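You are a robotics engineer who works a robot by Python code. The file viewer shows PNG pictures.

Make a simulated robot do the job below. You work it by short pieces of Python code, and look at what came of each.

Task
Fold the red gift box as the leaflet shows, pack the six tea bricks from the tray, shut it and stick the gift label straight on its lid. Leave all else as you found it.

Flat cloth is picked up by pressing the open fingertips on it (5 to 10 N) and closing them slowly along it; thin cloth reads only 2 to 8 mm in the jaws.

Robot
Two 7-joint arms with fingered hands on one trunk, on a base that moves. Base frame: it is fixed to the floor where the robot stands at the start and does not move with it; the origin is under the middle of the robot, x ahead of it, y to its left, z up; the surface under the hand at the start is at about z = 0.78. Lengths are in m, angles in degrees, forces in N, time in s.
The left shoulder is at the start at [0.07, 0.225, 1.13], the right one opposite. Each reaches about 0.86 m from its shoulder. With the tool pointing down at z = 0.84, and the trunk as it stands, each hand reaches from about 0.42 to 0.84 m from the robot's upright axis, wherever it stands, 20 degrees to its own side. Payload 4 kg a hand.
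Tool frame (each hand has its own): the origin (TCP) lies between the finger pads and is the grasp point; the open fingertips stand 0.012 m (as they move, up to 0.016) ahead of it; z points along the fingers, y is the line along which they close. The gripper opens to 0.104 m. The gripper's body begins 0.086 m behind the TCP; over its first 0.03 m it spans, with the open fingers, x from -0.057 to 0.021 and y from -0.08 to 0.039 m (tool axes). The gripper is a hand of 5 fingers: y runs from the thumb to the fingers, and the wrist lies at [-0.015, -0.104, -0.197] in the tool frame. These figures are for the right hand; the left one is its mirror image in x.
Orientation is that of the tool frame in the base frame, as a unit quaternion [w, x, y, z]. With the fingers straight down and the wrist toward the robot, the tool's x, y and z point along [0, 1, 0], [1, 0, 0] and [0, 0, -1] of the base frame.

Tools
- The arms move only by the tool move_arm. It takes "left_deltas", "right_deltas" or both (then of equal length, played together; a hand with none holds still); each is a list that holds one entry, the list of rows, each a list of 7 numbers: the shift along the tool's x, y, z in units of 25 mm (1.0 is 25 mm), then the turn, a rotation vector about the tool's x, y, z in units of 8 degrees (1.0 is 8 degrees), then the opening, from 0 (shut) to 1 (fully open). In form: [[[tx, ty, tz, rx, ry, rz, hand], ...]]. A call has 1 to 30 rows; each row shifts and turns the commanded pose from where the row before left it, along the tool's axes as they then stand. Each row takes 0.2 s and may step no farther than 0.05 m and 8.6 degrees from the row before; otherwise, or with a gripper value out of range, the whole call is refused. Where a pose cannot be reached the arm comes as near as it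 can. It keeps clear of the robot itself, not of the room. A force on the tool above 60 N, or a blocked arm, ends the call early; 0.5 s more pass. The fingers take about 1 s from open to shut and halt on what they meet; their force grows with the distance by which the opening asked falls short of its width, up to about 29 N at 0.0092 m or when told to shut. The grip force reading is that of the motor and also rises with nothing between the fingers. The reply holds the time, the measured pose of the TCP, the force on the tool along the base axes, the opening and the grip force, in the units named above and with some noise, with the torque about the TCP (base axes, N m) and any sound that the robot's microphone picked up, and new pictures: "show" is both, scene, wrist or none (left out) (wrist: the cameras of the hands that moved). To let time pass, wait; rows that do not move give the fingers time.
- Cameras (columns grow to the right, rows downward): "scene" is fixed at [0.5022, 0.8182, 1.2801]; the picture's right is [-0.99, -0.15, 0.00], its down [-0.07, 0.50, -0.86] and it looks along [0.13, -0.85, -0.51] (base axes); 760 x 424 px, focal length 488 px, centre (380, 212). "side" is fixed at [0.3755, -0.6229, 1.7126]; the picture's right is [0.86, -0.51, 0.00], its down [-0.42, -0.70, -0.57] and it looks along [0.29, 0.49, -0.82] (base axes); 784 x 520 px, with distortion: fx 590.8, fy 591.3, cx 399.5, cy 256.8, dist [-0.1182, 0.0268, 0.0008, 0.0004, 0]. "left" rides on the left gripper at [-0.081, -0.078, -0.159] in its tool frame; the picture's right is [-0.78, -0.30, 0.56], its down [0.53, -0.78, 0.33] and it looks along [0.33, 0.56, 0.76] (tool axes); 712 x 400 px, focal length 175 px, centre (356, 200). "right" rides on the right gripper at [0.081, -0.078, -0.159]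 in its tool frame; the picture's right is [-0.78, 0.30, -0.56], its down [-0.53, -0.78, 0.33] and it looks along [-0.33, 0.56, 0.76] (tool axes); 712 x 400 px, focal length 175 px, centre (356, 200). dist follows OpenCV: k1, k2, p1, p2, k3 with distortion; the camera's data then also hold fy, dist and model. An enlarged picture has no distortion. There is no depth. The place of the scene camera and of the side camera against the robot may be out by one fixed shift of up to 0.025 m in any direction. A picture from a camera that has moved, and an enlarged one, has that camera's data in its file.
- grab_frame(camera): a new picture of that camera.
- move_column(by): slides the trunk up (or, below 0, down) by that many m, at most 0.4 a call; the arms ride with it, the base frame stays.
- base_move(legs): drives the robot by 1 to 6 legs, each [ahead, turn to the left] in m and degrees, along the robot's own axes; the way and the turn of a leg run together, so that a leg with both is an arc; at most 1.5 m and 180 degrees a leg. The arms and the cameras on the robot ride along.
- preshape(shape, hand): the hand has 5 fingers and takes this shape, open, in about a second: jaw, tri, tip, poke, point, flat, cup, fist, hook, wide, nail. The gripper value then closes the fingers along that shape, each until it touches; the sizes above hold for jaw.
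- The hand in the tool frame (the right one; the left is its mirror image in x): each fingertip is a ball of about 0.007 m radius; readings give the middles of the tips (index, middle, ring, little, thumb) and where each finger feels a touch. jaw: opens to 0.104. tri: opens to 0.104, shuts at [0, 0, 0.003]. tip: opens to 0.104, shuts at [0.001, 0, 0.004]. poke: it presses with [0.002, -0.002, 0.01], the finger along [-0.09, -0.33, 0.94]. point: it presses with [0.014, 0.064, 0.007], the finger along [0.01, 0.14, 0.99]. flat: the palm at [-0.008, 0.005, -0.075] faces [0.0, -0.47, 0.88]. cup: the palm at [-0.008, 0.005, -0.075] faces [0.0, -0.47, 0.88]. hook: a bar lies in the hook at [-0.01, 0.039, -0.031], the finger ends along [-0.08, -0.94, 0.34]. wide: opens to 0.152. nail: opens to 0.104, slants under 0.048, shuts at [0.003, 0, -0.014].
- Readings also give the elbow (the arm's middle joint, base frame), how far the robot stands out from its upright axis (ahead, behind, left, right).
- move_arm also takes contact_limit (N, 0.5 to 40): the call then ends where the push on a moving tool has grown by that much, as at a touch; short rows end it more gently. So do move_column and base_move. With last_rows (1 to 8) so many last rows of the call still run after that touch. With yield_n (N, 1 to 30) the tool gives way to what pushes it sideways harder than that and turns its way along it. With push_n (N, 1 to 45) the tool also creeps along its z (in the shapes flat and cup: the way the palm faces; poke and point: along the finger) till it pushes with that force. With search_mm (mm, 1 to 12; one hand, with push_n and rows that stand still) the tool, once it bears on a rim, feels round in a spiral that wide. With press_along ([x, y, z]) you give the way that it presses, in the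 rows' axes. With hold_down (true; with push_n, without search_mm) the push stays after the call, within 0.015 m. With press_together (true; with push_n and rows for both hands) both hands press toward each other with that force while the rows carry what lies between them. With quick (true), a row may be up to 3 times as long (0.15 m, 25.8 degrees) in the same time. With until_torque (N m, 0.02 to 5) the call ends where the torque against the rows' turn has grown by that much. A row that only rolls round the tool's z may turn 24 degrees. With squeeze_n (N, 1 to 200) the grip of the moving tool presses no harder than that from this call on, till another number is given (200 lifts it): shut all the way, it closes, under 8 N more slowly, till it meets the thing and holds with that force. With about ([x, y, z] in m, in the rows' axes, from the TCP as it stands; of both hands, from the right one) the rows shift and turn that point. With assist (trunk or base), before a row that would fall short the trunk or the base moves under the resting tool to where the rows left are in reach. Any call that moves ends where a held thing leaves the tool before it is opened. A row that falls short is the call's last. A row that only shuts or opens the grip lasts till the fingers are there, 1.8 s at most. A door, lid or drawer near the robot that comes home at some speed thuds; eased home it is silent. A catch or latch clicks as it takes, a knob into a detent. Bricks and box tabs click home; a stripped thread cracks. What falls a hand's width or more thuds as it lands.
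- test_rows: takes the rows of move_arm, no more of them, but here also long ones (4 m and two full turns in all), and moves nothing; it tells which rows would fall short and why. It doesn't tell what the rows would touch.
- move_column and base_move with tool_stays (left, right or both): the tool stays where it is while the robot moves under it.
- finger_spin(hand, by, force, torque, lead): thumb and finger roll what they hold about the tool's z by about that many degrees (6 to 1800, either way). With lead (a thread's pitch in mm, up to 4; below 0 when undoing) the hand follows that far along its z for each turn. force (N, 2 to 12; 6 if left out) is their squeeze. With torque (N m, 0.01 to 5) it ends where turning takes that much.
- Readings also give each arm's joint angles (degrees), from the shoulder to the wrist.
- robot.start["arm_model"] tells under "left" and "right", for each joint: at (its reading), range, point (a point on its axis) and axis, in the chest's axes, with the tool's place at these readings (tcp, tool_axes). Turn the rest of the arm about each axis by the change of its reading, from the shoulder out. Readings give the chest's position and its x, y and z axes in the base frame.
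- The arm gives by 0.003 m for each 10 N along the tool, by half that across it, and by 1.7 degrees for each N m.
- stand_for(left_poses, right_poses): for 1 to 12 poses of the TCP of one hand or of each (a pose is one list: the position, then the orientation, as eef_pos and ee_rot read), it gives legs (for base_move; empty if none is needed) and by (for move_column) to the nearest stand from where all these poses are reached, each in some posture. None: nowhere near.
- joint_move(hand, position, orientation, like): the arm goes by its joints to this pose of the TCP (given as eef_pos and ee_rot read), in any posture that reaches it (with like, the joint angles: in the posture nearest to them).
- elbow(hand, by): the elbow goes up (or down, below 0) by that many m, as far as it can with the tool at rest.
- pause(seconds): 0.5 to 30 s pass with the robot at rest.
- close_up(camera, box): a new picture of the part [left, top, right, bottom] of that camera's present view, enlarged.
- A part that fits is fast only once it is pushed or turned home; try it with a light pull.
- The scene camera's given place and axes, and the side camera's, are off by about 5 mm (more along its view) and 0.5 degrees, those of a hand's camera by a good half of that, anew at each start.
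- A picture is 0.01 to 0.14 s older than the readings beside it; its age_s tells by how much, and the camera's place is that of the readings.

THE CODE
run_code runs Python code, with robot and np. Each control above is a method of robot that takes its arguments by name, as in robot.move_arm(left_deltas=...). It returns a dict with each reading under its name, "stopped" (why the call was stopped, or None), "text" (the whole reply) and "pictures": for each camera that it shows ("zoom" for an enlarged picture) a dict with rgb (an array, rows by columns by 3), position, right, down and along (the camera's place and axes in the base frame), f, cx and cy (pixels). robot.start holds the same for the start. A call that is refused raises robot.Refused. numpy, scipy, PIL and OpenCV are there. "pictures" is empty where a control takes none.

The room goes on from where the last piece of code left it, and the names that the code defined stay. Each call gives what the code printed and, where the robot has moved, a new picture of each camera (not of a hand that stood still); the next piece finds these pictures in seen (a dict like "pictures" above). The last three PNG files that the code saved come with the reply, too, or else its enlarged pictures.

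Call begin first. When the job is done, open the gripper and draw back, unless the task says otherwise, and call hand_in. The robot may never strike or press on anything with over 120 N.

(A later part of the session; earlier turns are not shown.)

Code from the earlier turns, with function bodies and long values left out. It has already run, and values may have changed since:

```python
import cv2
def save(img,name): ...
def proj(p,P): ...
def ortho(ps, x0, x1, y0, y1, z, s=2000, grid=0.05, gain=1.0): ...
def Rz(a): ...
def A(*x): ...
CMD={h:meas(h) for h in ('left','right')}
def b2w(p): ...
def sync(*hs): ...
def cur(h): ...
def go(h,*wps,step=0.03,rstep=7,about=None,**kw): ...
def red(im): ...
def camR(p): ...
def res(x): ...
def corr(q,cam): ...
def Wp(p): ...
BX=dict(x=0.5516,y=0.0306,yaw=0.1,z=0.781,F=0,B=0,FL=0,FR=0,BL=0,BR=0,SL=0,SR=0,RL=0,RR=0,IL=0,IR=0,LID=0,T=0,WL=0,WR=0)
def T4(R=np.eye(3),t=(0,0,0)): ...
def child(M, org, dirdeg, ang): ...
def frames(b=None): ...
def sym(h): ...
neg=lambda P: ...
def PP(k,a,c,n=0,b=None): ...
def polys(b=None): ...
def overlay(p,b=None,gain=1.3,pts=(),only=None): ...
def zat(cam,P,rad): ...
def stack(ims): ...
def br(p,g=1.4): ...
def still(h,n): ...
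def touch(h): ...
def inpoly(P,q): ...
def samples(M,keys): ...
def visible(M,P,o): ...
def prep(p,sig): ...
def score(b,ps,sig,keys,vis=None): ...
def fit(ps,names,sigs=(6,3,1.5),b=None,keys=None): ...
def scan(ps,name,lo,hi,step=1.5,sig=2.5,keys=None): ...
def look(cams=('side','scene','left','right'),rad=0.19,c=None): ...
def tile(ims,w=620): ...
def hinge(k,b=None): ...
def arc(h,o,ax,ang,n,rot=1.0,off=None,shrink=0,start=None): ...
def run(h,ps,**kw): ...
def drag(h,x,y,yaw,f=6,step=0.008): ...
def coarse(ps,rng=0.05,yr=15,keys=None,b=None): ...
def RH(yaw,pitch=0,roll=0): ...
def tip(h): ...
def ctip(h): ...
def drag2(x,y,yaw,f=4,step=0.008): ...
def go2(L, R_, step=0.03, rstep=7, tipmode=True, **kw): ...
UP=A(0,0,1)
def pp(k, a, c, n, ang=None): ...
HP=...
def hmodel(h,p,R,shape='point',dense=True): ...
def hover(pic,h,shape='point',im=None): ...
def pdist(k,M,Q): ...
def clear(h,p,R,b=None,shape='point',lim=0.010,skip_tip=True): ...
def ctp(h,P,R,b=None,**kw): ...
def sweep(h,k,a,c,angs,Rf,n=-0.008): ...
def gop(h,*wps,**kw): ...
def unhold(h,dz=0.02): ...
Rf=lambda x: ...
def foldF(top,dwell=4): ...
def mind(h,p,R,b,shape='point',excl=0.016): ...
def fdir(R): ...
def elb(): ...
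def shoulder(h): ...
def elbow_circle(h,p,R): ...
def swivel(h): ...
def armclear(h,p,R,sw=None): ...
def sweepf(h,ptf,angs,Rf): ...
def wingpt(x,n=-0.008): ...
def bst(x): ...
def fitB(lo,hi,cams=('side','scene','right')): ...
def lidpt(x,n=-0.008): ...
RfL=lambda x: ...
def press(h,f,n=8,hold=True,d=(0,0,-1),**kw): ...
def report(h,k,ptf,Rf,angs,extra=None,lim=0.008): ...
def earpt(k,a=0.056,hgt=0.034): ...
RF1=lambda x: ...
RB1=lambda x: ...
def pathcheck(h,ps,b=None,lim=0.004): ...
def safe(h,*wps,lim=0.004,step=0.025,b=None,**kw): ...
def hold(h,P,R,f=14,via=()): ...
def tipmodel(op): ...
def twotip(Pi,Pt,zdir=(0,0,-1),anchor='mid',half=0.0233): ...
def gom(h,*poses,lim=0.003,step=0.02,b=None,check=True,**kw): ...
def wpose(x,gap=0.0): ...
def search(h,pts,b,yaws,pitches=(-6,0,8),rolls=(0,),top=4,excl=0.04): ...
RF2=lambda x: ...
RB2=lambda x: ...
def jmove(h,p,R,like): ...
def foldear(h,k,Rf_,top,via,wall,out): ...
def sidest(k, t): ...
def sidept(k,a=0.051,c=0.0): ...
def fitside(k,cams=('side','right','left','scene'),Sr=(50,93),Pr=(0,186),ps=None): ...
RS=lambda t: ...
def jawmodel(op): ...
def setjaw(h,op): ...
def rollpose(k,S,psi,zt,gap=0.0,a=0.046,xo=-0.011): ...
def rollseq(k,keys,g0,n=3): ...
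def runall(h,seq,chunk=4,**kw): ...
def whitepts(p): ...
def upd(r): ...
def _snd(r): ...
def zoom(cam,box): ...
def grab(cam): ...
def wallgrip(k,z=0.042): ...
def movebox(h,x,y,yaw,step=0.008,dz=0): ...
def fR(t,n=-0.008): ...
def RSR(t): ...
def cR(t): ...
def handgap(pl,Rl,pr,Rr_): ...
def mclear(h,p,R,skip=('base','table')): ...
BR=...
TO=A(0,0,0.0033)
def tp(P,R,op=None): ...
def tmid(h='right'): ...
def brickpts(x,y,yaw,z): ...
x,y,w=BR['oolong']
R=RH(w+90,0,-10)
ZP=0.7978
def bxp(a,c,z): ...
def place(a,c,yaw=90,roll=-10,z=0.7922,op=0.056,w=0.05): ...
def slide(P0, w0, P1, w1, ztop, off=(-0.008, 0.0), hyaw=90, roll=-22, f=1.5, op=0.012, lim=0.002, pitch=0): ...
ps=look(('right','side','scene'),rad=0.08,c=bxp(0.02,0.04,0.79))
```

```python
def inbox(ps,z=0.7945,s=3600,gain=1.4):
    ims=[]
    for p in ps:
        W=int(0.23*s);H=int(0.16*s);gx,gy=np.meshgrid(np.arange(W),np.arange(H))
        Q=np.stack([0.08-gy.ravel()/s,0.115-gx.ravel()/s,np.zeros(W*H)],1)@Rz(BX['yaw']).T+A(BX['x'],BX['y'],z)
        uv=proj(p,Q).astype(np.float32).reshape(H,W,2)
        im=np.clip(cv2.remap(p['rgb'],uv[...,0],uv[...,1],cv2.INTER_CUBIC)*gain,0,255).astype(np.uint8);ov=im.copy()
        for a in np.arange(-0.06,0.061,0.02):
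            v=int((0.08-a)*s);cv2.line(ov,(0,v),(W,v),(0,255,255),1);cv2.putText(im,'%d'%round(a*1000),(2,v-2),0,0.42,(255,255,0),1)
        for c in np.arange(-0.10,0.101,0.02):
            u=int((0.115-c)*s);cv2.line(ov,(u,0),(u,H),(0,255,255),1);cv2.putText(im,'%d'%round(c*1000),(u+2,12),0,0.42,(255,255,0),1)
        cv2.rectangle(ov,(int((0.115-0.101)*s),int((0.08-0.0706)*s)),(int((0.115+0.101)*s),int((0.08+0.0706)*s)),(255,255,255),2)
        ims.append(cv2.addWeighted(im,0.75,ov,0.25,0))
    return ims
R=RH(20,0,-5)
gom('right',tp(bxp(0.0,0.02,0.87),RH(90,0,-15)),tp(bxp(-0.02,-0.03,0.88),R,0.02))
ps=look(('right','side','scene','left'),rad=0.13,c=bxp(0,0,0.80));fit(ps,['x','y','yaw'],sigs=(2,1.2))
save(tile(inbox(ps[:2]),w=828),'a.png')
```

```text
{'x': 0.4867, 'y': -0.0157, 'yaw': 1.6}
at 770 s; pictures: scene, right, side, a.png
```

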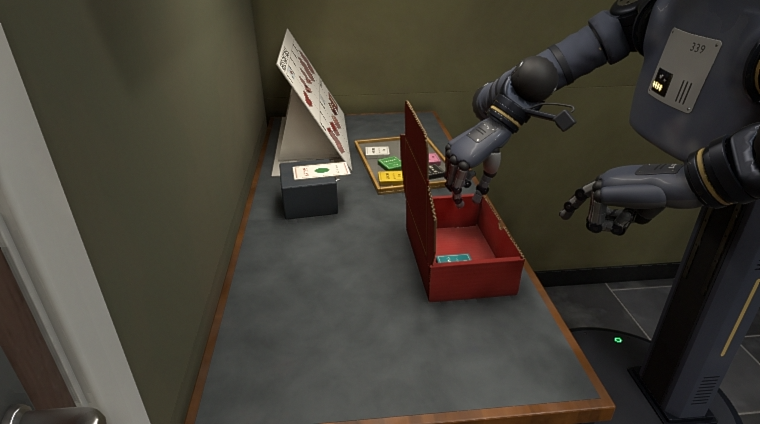

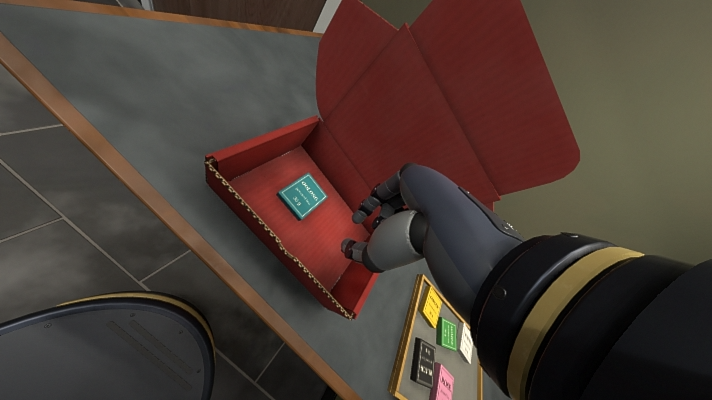

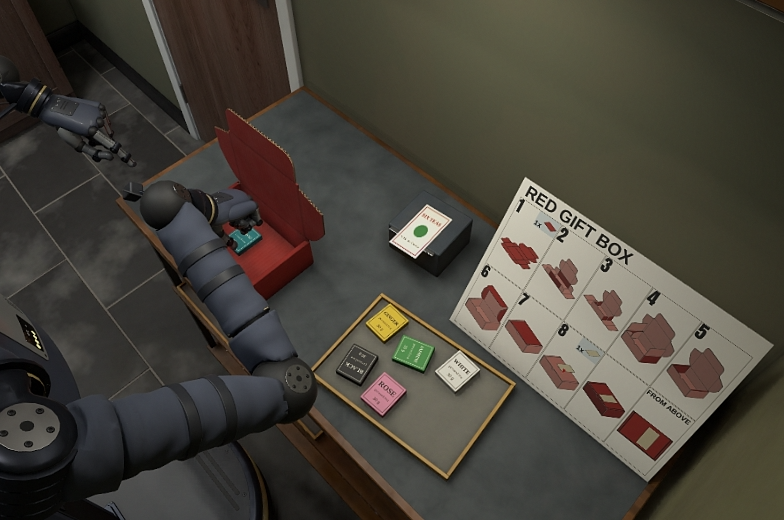

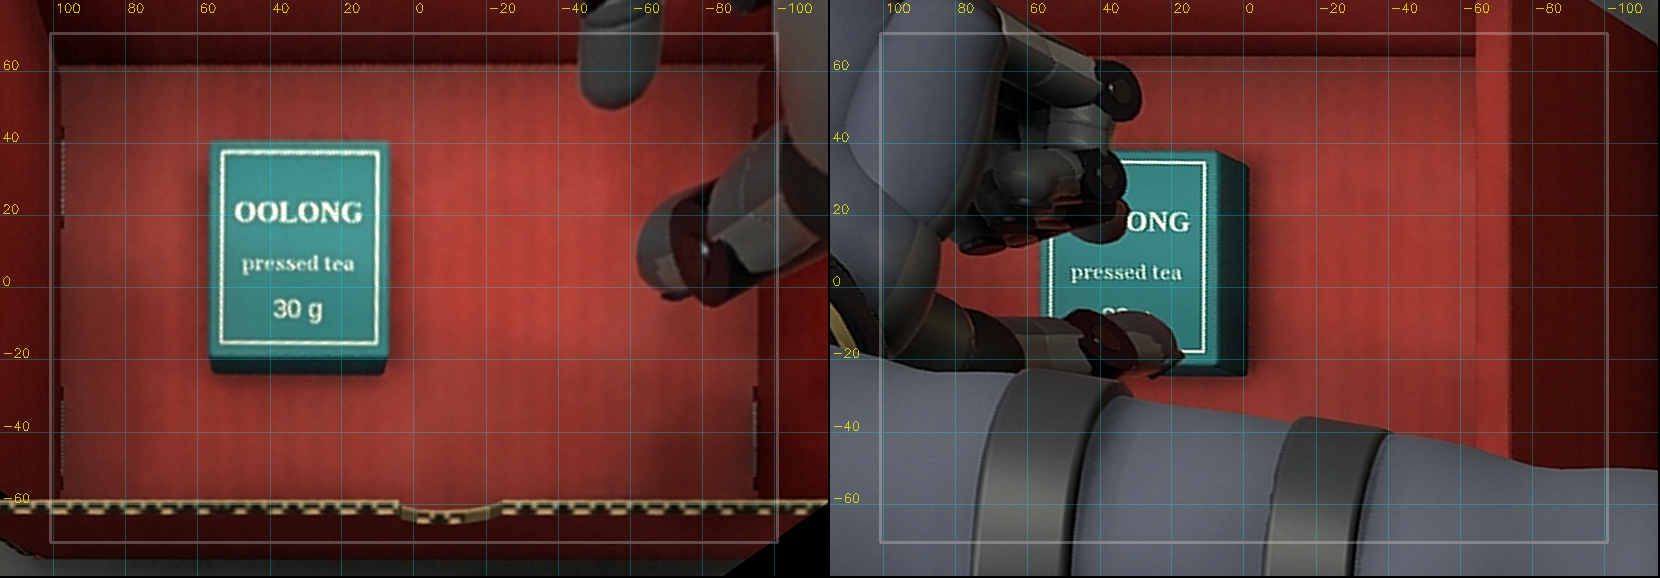

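```python
def push(hyaw,P0,P1,op=0.012,roll=0,pitch=0,z=0.7935,lim=0.002,hi=0.825,via=(),back=0.003):
    HP['tip']=tipmodel(op);R=RH(hyaw+BX['yaw'],pitch,roll);a=bxp(*P0,z);b=bxp(*P1,z);d=(b-a)/np.linalg.norm(b-a)
    for q in (a,b):
        c={k:v for k,v in clear('right',*tp(q,R),BX,shape='tip',lim=0.008,skip_tip=False).items() if not k.startswith(('base','table'))}
        if c: print('clear',c)
        if c and min(c.values())<lim*1000: raise RuntimeError('too close')
    gom('right',*via,tp(A(a[0],a[1],hi),R,op),tp(a+0.008*UP,R,op),lim=lim,step=0.02)
    r=go('right',tp(a,R),step=0.004,quiet=True);f0=b2w(r['right_force']).round(1)
    r=go('right',tp(b,R),step=0.004,quiet=True);print('F',f0,b2w(r['right_force']).round(1),r['stopped'])
    go('right',tp(b-back*d,R),tp(A(*(b-back*d)[:2],hi),R),step=0.008,quiet=True)
push(0,(0.006,-0.007),(0.006,0.0225),op=0.016)
push(90,(-0.035,0.049),(0.002,0.049),op=0.008,roll=-6,via=[tp(bxp(-0.005,0.01,0.85),RH(0,0,0)),tp(bxp(-0.02,0.02,0.86),RH(90,0,-6))])
gom('right',tp(bxp(-0.015,0.02,0.88),RH(90,0,-6)))
ps=look(('right','side'),rad=0.13,c=bxp(0,0,0.80))
save(tile(inbox(ps[:2]),w=828),'a.png')
```

```text
F [ 0.2 -0.9 -0.8] [0.  0.9 0. ] None
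clear {'IL:idx': 7.0}
clear {'FL:idx': 7.0, 'IL:idx': 7.0}
F [-0.2 -0.1 -0.3] [-0.2  0.  -0.3] None
at 786 s; pictures: scene, right, side, a.png
```

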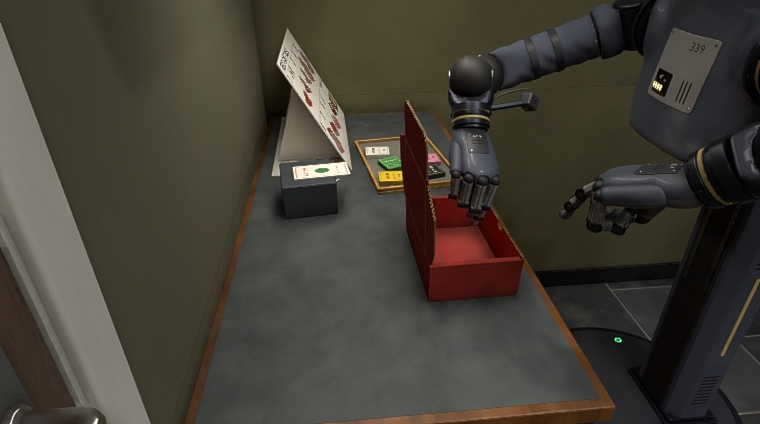

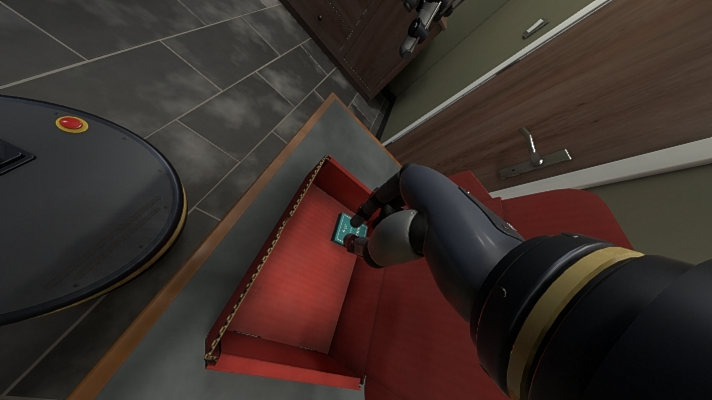

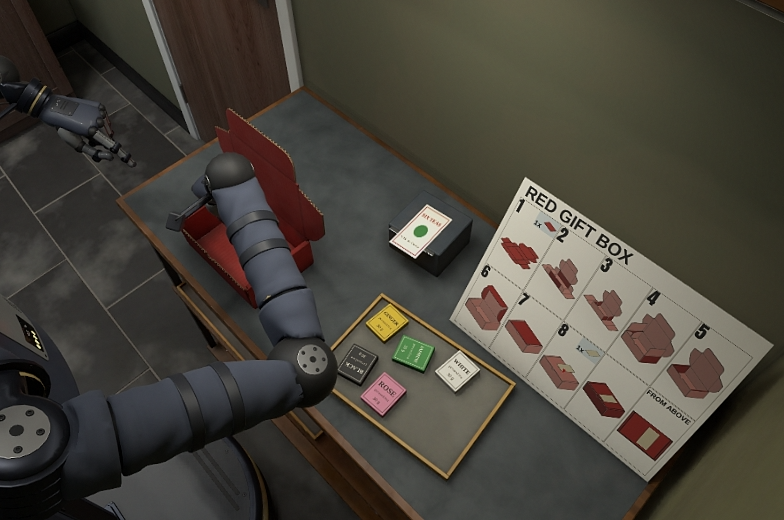

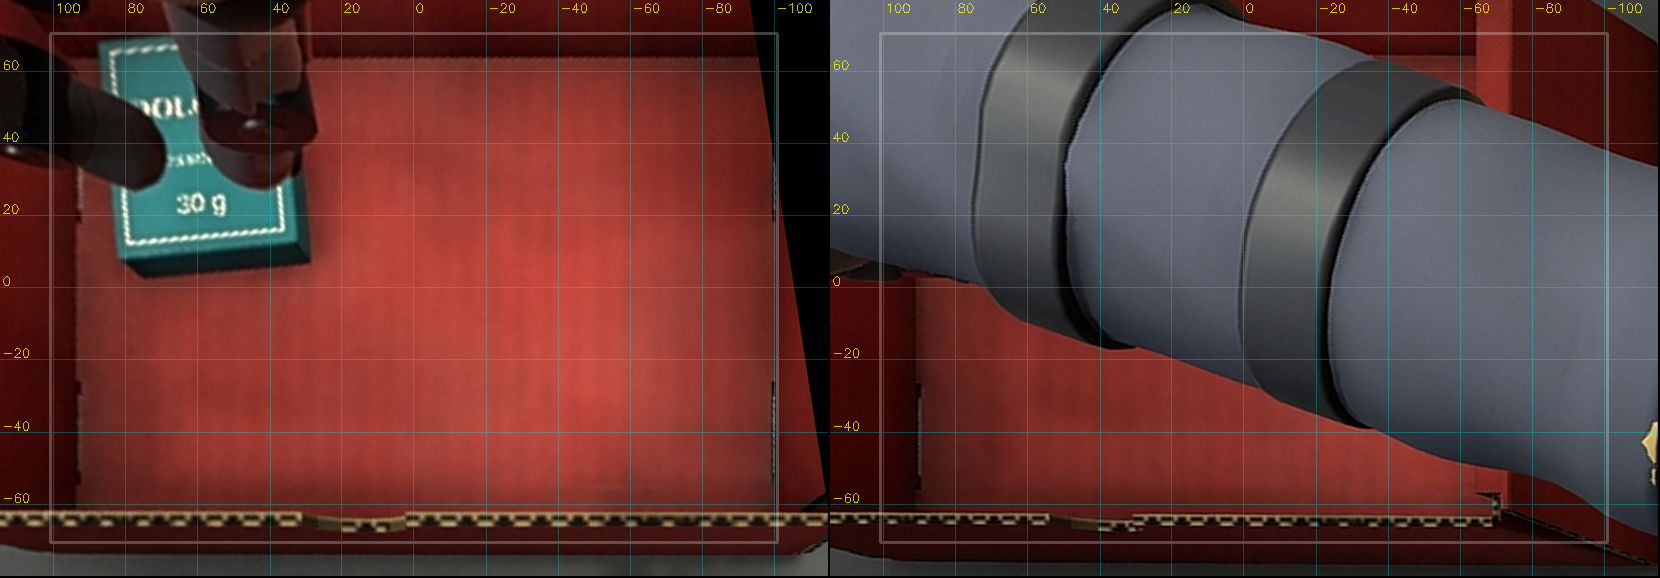

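```python
def pick(name,dyaw=90,roll=-10,op=0.062,off=(0,0),lift=True,lookc=False):
    x,y,w=BR[name];R=RH(w+dyaw,0,roll);HP['tip']=tipmodel(op);P=A(x,y,0)+Rz(w)@A(*off,0)
    P0=CMD['right'][0]+CMD['right'][1]@TO;W=[]
    if P0[1]>-0.2: W=[tp(A(min(P0[0],0.48),P0[1],0.895),CMD['right'][1]),tp(A(0.475,-0.22,0.895),CMD['right'][1],op)]
    gom('right',*W,tp(P+0.87*UP,R,op),tp(P+0.813*UP,R,op),step=0.028)
    r=go('right',tp(P+ZP*UP,R),step=0.003,quiet=True,contact_limit=4)
    print(name,'down',r['stopped'],b2w(r['right_force']).round(1),tmid().round(4),r.get('right_touch'))
    if r['stopped']: raise RuntimeError('touched')
    r=run('right',[(*CMD['right'],0.0)]*5,squeeze_n=6,quiet=True)
    print(' grip',r['right_opening'],r['right_grip_force'])
    if lift:
        r=go('right',tp(P+0.83*UP,R),step=0.008,quiet=True);print(' up',r['right_opening'],r['right_grip_force'],r['stopped'])
        if r['stopped'] or r['right_opening']<0.04: raise RuntimeError('lost')
    return r
pick('white',off=(0.001,0))
place(0.006,-0.028,z=0.7928)
push(-4,(0.004,0.012),(0.004,-0.0245),op=0.016,via=[tp(bxp(-0.005,-0.015,0.85),RH(90,0,-10)),tp(bxp(-0.005,0.0,0.85),RH(0,0,0))])
gom('right',tp(bxp(-0.02,0.0,0.88),RH(20,0,-5)))
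ps=look(('right','side'),rad=0.13,c=bxp(0,0,0.80))
save(tile(inbox(ps[:2]),w=828),'a.png')
```

```text
white down None [0.7 0.4 0.2] [ 0.5911 -0.4746  0.7987] None
 grip 0.0446 6.1
 up 0.0446 6.0 None
F [-0.9 -0.5  2.3] 0.0445
F [-0.1  0.2 -0.2] [ 0.4 -1.3 -0.4] None
at 816 s; pictures: scene, right, side, a.png
```

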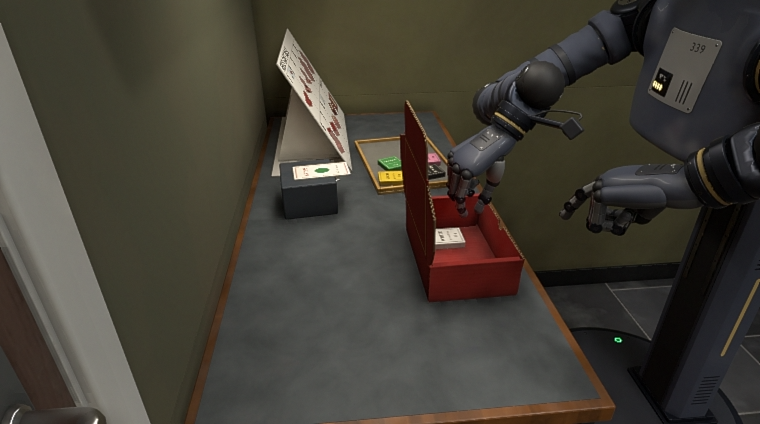

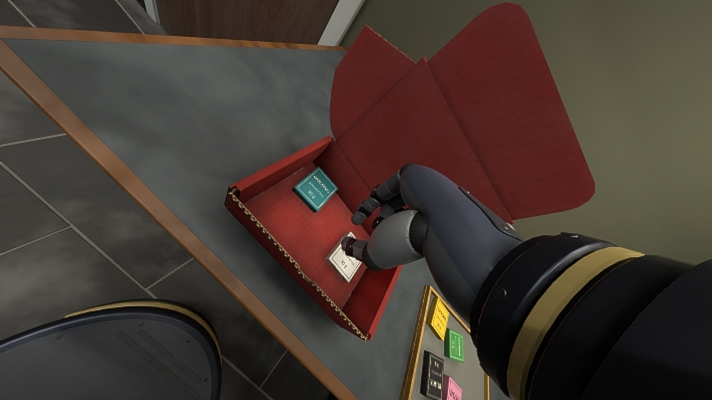

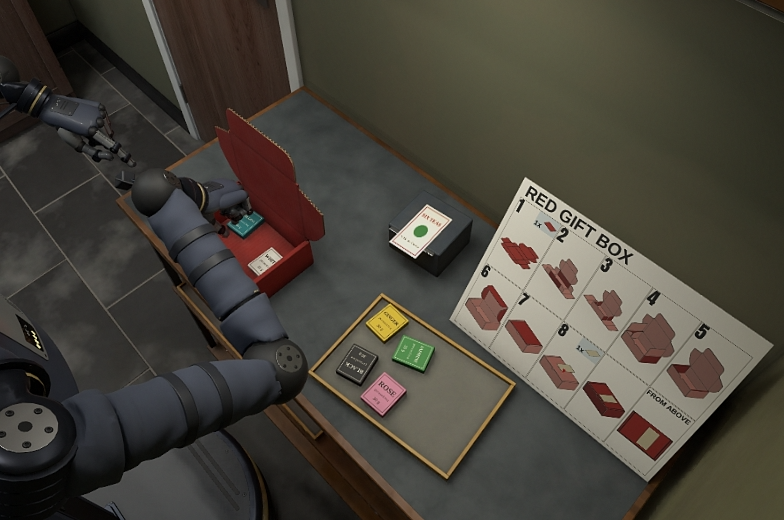

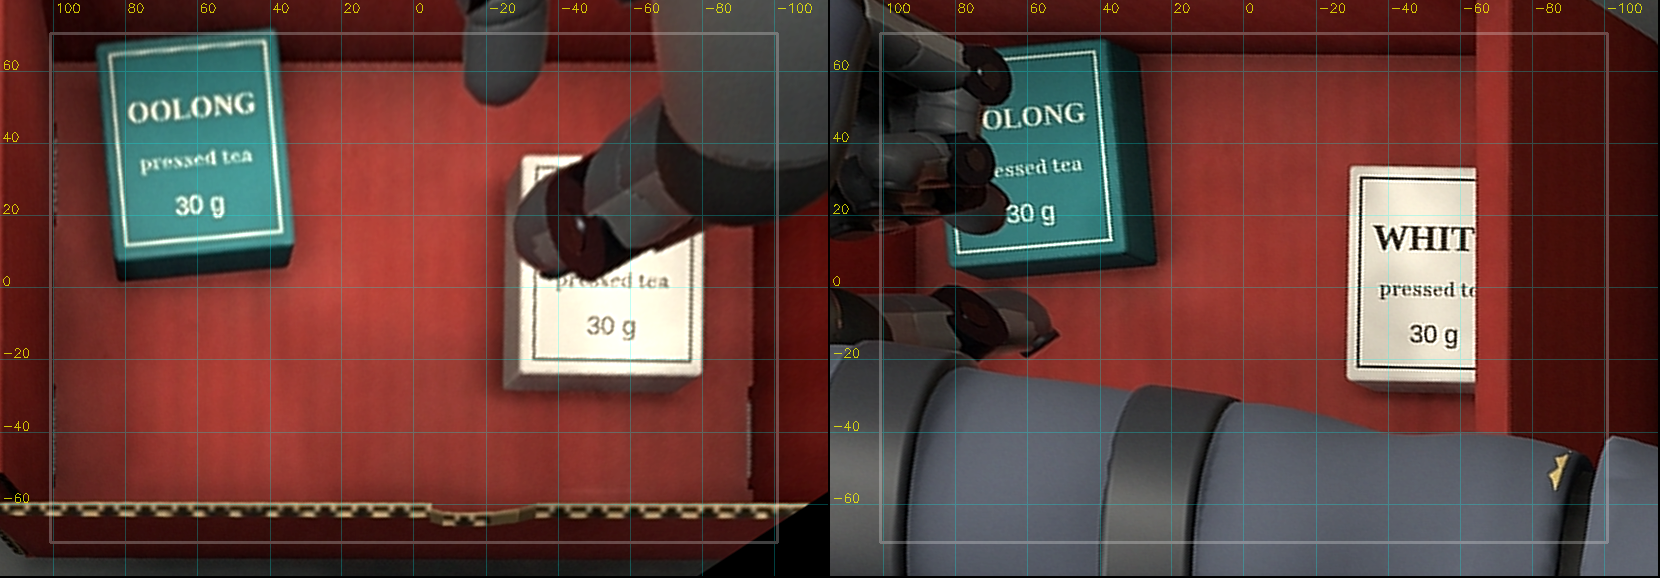

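```python
push(86,(-0.039,-0.0485),(0.0025,-0.0485),op=0.008,roll=-6,pitch=-4,via=[tp(bxp(-0.02,-0.02,0.87),RH(86,-4,-6))])
BR['black'][2]=15.7
gom('right',tp(bxp(-0.01,-0.04,0.895),RH(80,0,-6)))
pick('black',dyaw=0,roll=0,op=0.072,off=(0.0,0))
ps=look(('right',),rad=0.06,c=tmid());save(br(ps[0]),'a.png');elb()
```

```text
F [0.  0.5 1.9] [-1.3  0.5  1.4] None
black down None [ 0.1 -0.7 -0.4] [ 0.477  -0.3438  0.7985] None
 grip 0.0545 6.4
 up 0.0545 6.7 None
elbows [0.021 0.449 1.224] [ 0.16  -0.611  1.013]
at 835 s; pictures: scene, right, side, a.png
```

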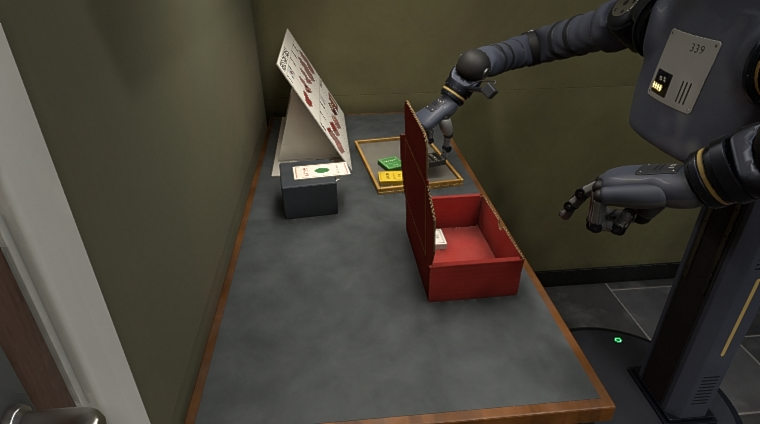

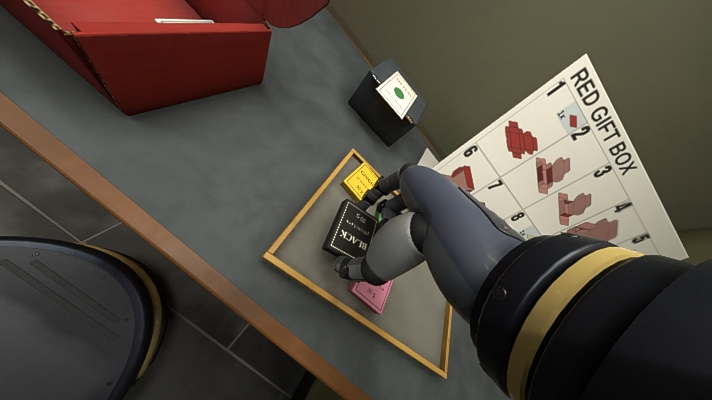

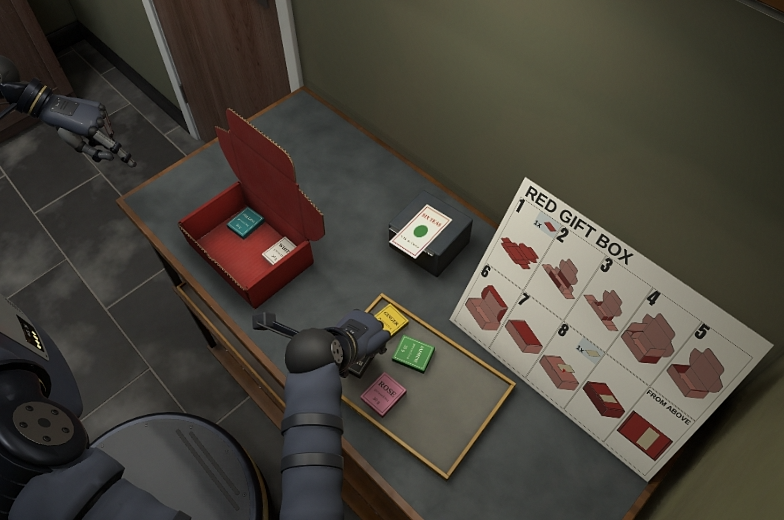

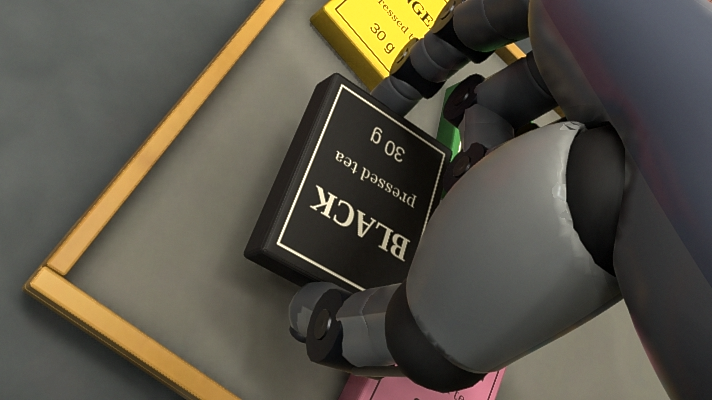

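```python
ps=look(('side',),rad=0.13,c=bxp(0,0,0.80));im0=inbox(ps)[0]
R=RH(BX['yaw'],0,0);HP['tip']=tipmodel(0.056)
P0=CMD['right'][0]+CMD['right'][1]@TO
gom('right',tp(A(P0[0],P0[1],0.895),CMD['right'][1]),tp(A(0.475,-0.20,0.895),R),tp(bxp(0,0.0015,0.895),R),tp(bxp(0,0.0015,0.812),R),step=0.025)
ps=look(('right',),rad=0.12,c=bxp(0,0,0.80))
save(tile([im0,inbox(ps)[0],inbox(ps,z=0.8145)[0]],w=828),'a.png');elb()
```

```text
elbows [0.021 0.449 1.224] [ 0.354 -0.338  0.98 ]
at 840 s; pictures: scene, right, side, a.png
```

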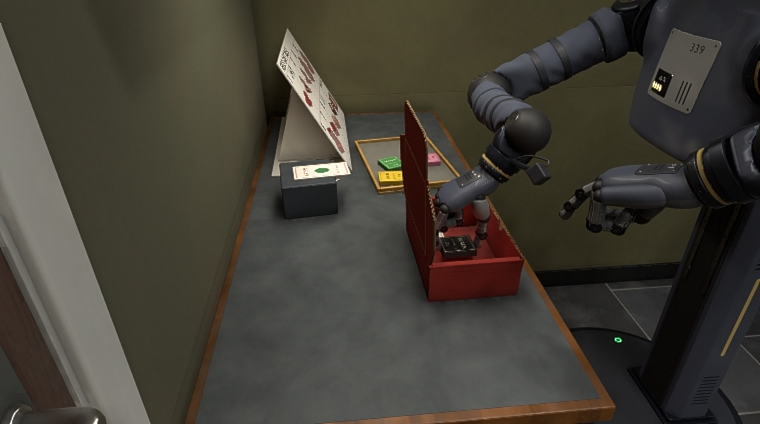

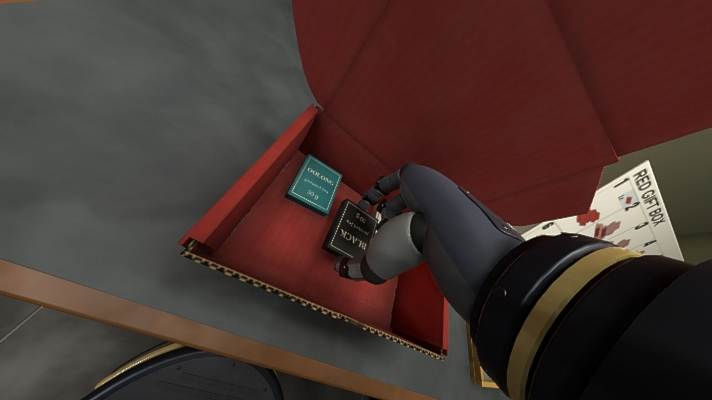

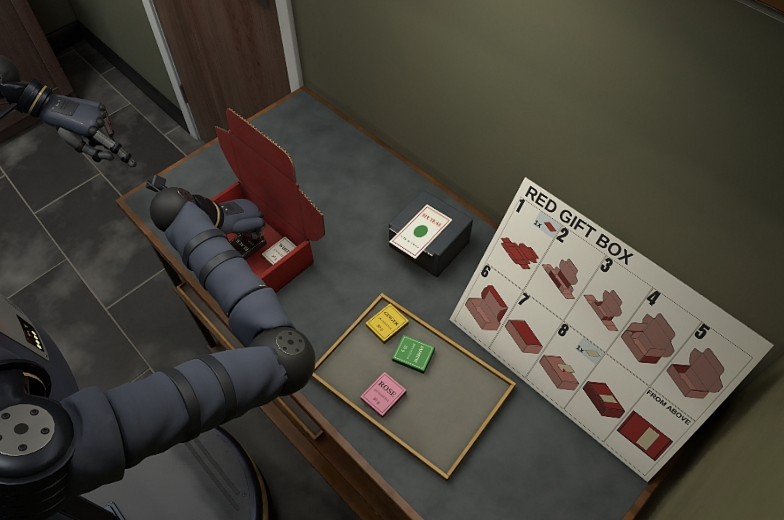

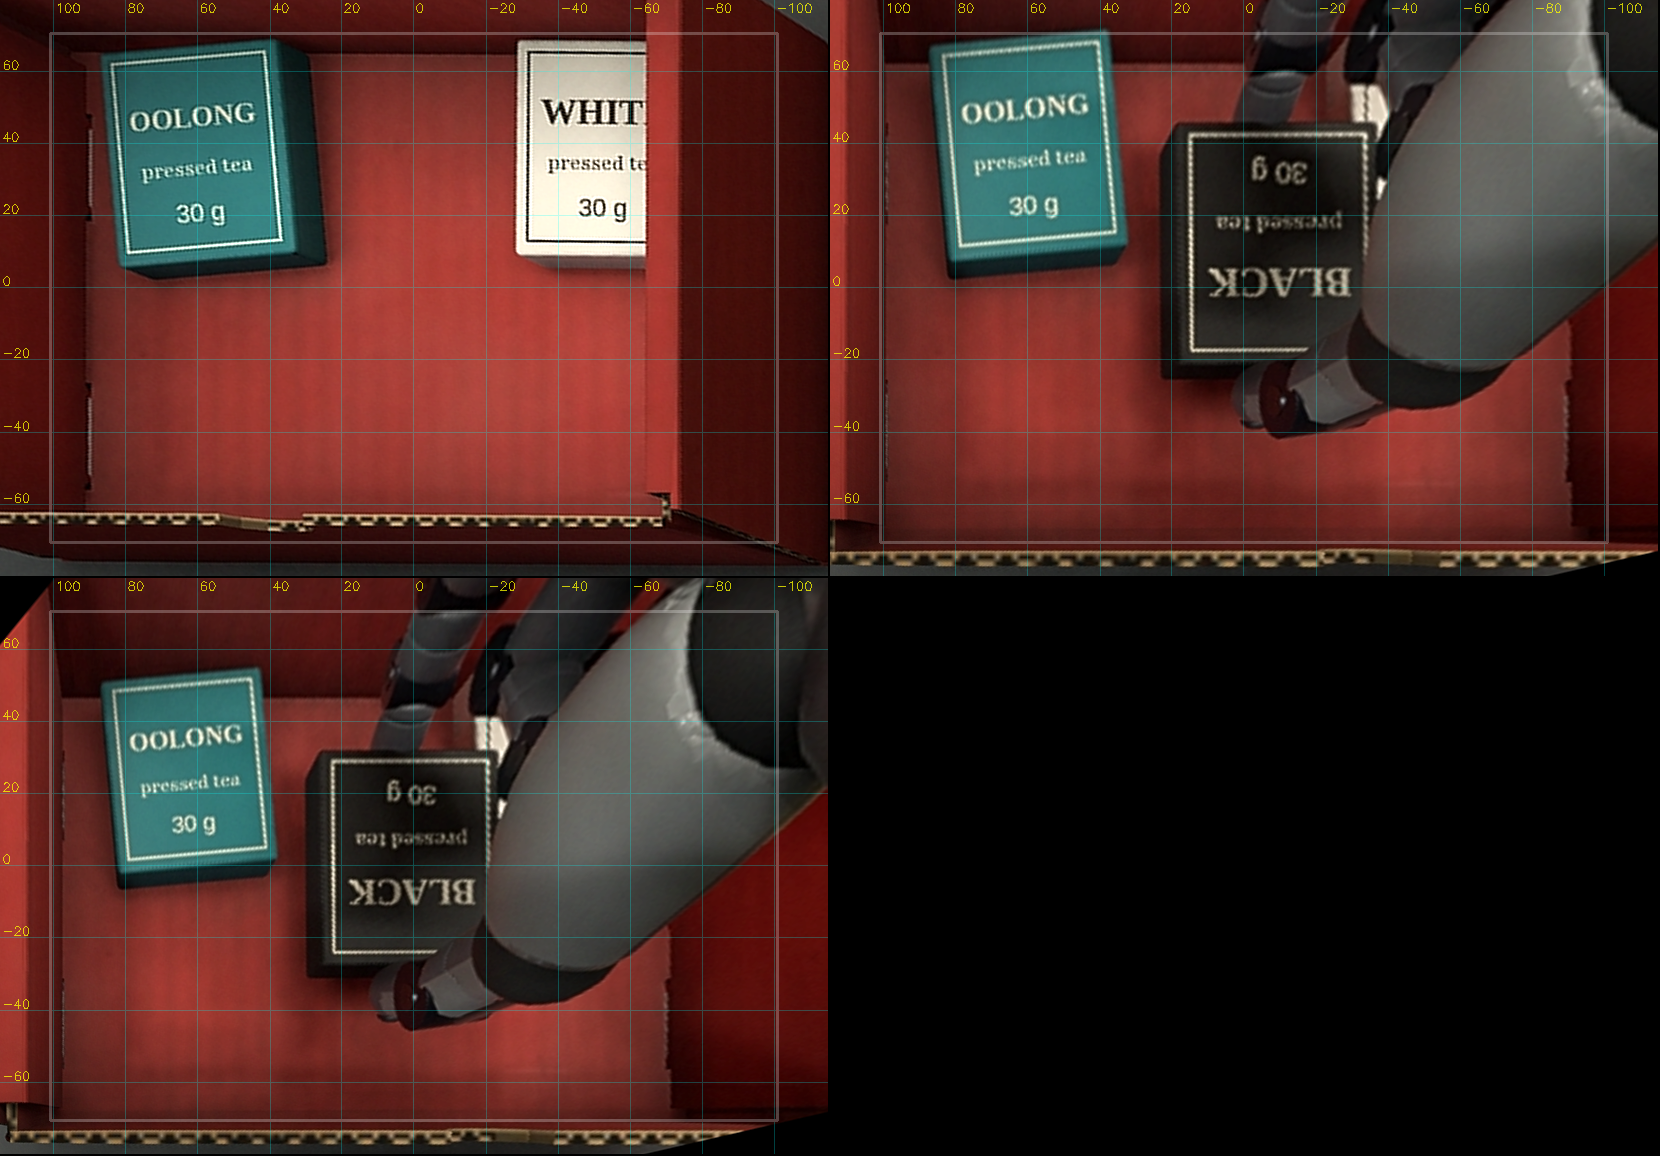

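```python
r=go('right',tp(bxp(-0.001,0.001,0.7925),R),step=0.003,quiet=True);print(b2w(r['right_force']).round(1))
r=run('right',[(*CMD['right'],0.065/0.104)]*2,quiet=True);HP['tip']=tipmodel(0.065)
go('right',tp(bxp(-0.001,0.001,0.82),R),step=0.007,quiet=True)
run('right',[(*CMD['right'],0.014/0.104)]*1,quiet=True)
push(86,(-0.043,0.001),(0.002,0.001),op=0.014,roll=-3,via=[tp(bxp(-0.001,0.0,0.85),R),tp(bxp(-0.02,0.0,0.86),RH(86,0,-3))])
push(84,(-0.010,0.051),(0.0025,0.051),op=0.010,roll=-6,pitch=3)
gom('right',tp(bxp(-0.015,0.02,0.895),RH(86,0,-6)),tp(A(0.475,-0.22,0.895),RH(60,0,-6)))
ps=look(('right','side'),rad=0.13,c=bxp(0,0,0.80));fit(ps,['x','y','yaw'],sigs=(2,1.2))
pt=zat('side',A(0.51,-0.38,0.79),0.12)
save(tile(inbox(ps),w=828),'a.png');save(ortho([pt],0.42,0.63,-0.53,-0.26,0.8005,s=3000,grid=0.02,gain=1.3),'b.png')
```

```text
[-0.1 -0.8  1.4]
  new keys {'stopped in row 4 (right hand)': 'the held thing left the tool; the commanded pose is now the measured one'}
t=844.2 stopped=stopped in row 4 (right hand): the held thing left the tool; the commanded pose is now the measured one
  r p=[ 0.49   -0.0142  0.8192] err=[ 4.3  0.5 -4.1] 0.5deg F=[-0.2 -0.1  0. ] op=0.0673 gf=0.2
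  | right joints allow a turn about the tool's z of: [100.0, -180.0]
  | stops so far: 1
  | stopped in row 4 (right hand): the held thing left the tool; the commanded pose is now the measured one
F [-0.4  0.3  0.2] [ 0.8  0.1 -0.4] None
clear {'FL:idx': 6.1, 'RL:idx': 7.9, 'IL:idx': 5.9}
clear {'FL:idx': 6.4, 'RL:idx': 7.9, 'IL:idx': 5.9}
F [-0.2  0.4  0.4] [-0.5 -0.9 -0.3] None
{'x': 0.4888, 'y': -0.0146, 'yaw': 1.1}
at 865 s; pictures: scene, right, side, a.png, b.png
```

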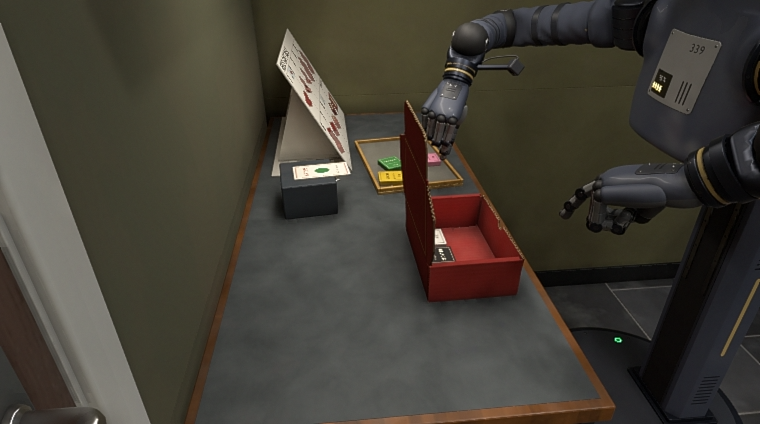

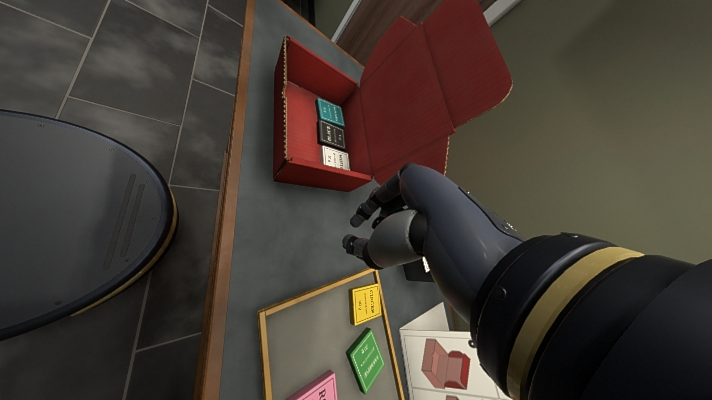

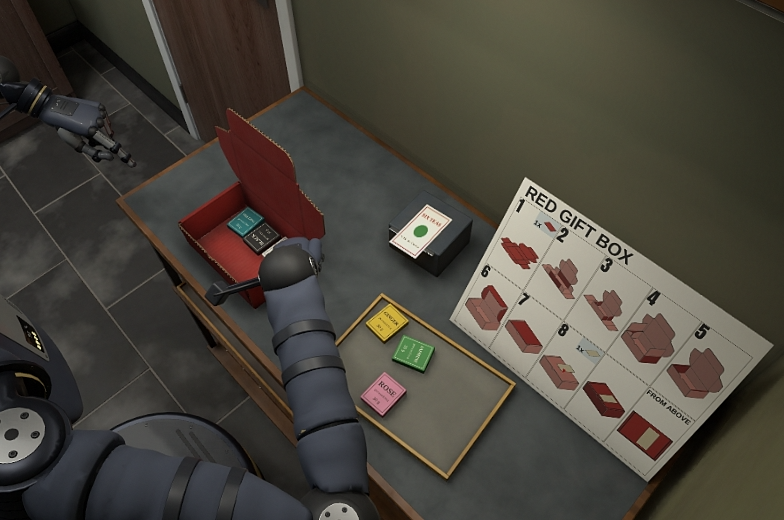

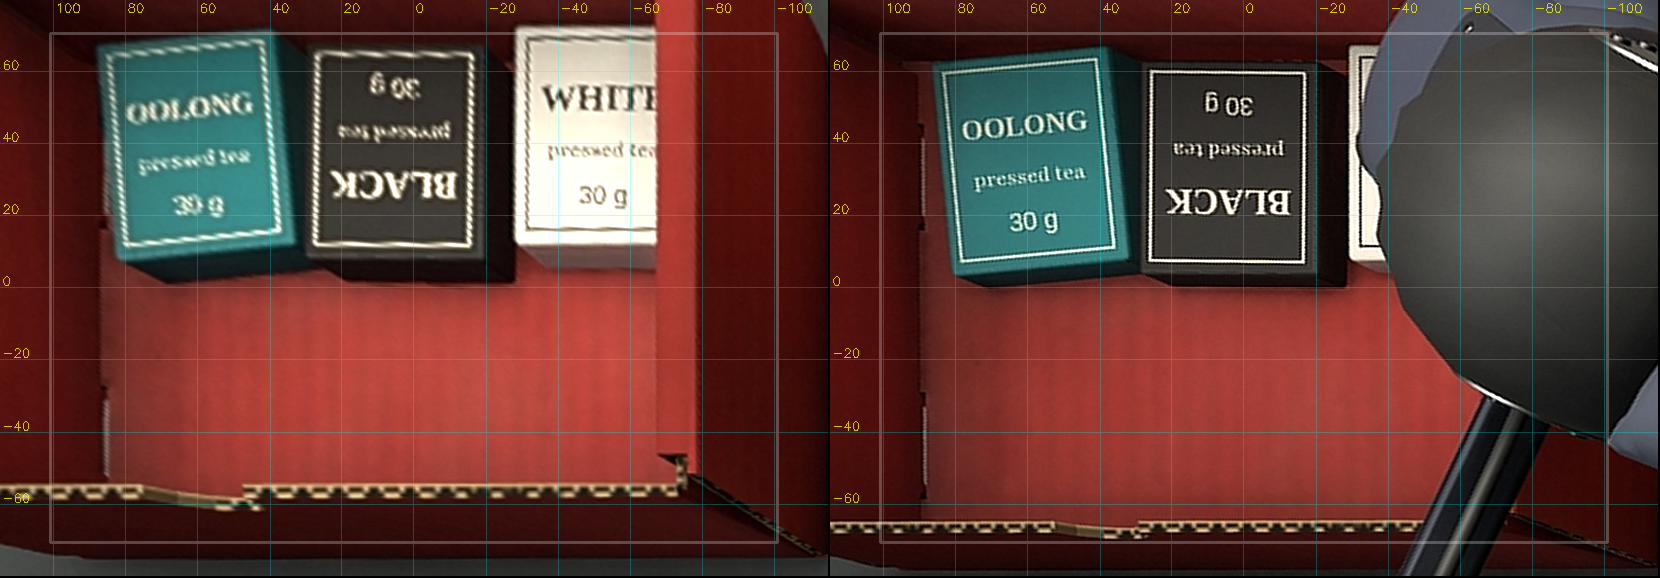

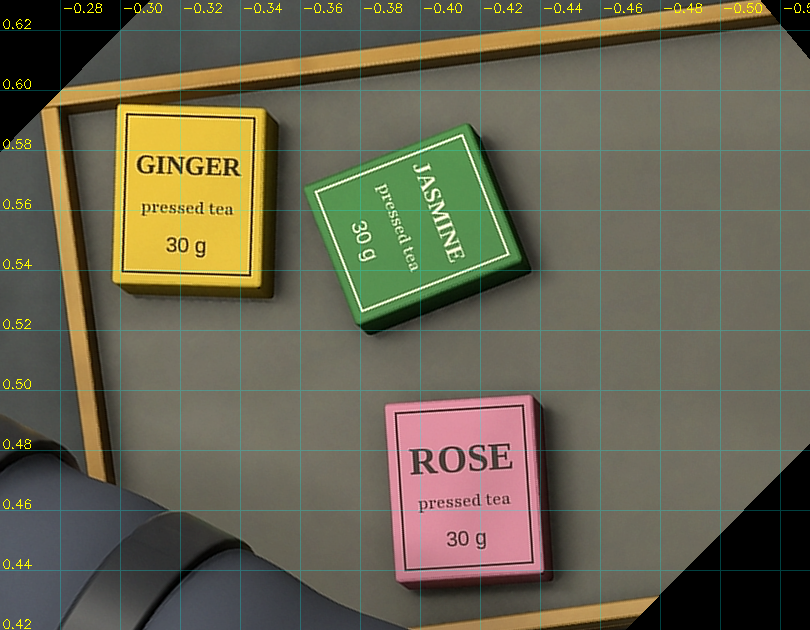

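```python
def placef(c,a0=-0.032,a1=-0.0225,roll=-5,z=0.7932,op=0.055):
    R=RH(90+BX['yaw'],0,roll);HP['tip']=tipmodel(0.046)
    P0=CMD['right'][0]+CMD['right'][1]@TO
    gom('right',tp(A(P0[0],P0[1],0.895),CMD['right'][1]),tp(A(0.465,-0.20,0.895),R),tp(bxp(a0,c,0.895),R),tp(bxp(a0,c,z+0.008),R),step=0.025)
    r=go('right',tp(bxp(a0,c,z),R),tp(bxp(a1,c,z),R),step=0.0025,quiet=True);print('F',b2w(r['right_force']).round(1),r['right_opening'])
    r=run('right',[(*CMD['right'],op/0.104)]*3,quiet=True);HP['tip']=tipmodel(op)
    r=go('right',tp(bxp(a1,c,z+0.03),R),step=0.007,quiet=True);return r
pick('rose',roll=-5)
placef(0.031)
run('right',[(*CMD['right'],0.012/0.104)]*1,quiet=True)
push(3,(-0.0145,-0.008),(-0.0145,0.0245),op=0.012,via=[tp(bxp(-0.015,0.01,0.86),RH(90,0,-5)),tp(bxp(-0.01,-0.005,0.86),RH(3,0,0))])
gom('right',tp(bxp(-0.015,-0.01,0.89),RH(10,0,-3)))
ps=look(('right','side'),rad=0.13,c=bxp(0,0,0.80));fit(ps,['x','y','yaw'],sigs=(2,1.2))
save(tile(inbox(ps),w=828),'a.png')
```

```text
rose down None [-0.3  0.4 -0.8] [ 0.4685 -0.4148  0.7985] None
 grip 0.045 6.0
 up 0.045 6.5 None
F [-1.1 -0.4  2. ] 0.0445
F [-0.3  0.1 -0.8] [ 0.9 -0.4  0. ] None
{'x': 0.4872, 'y': -0.0147, 'yaw': 0.7}
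at 895 s; pictures: scene, right, side, a.png
```

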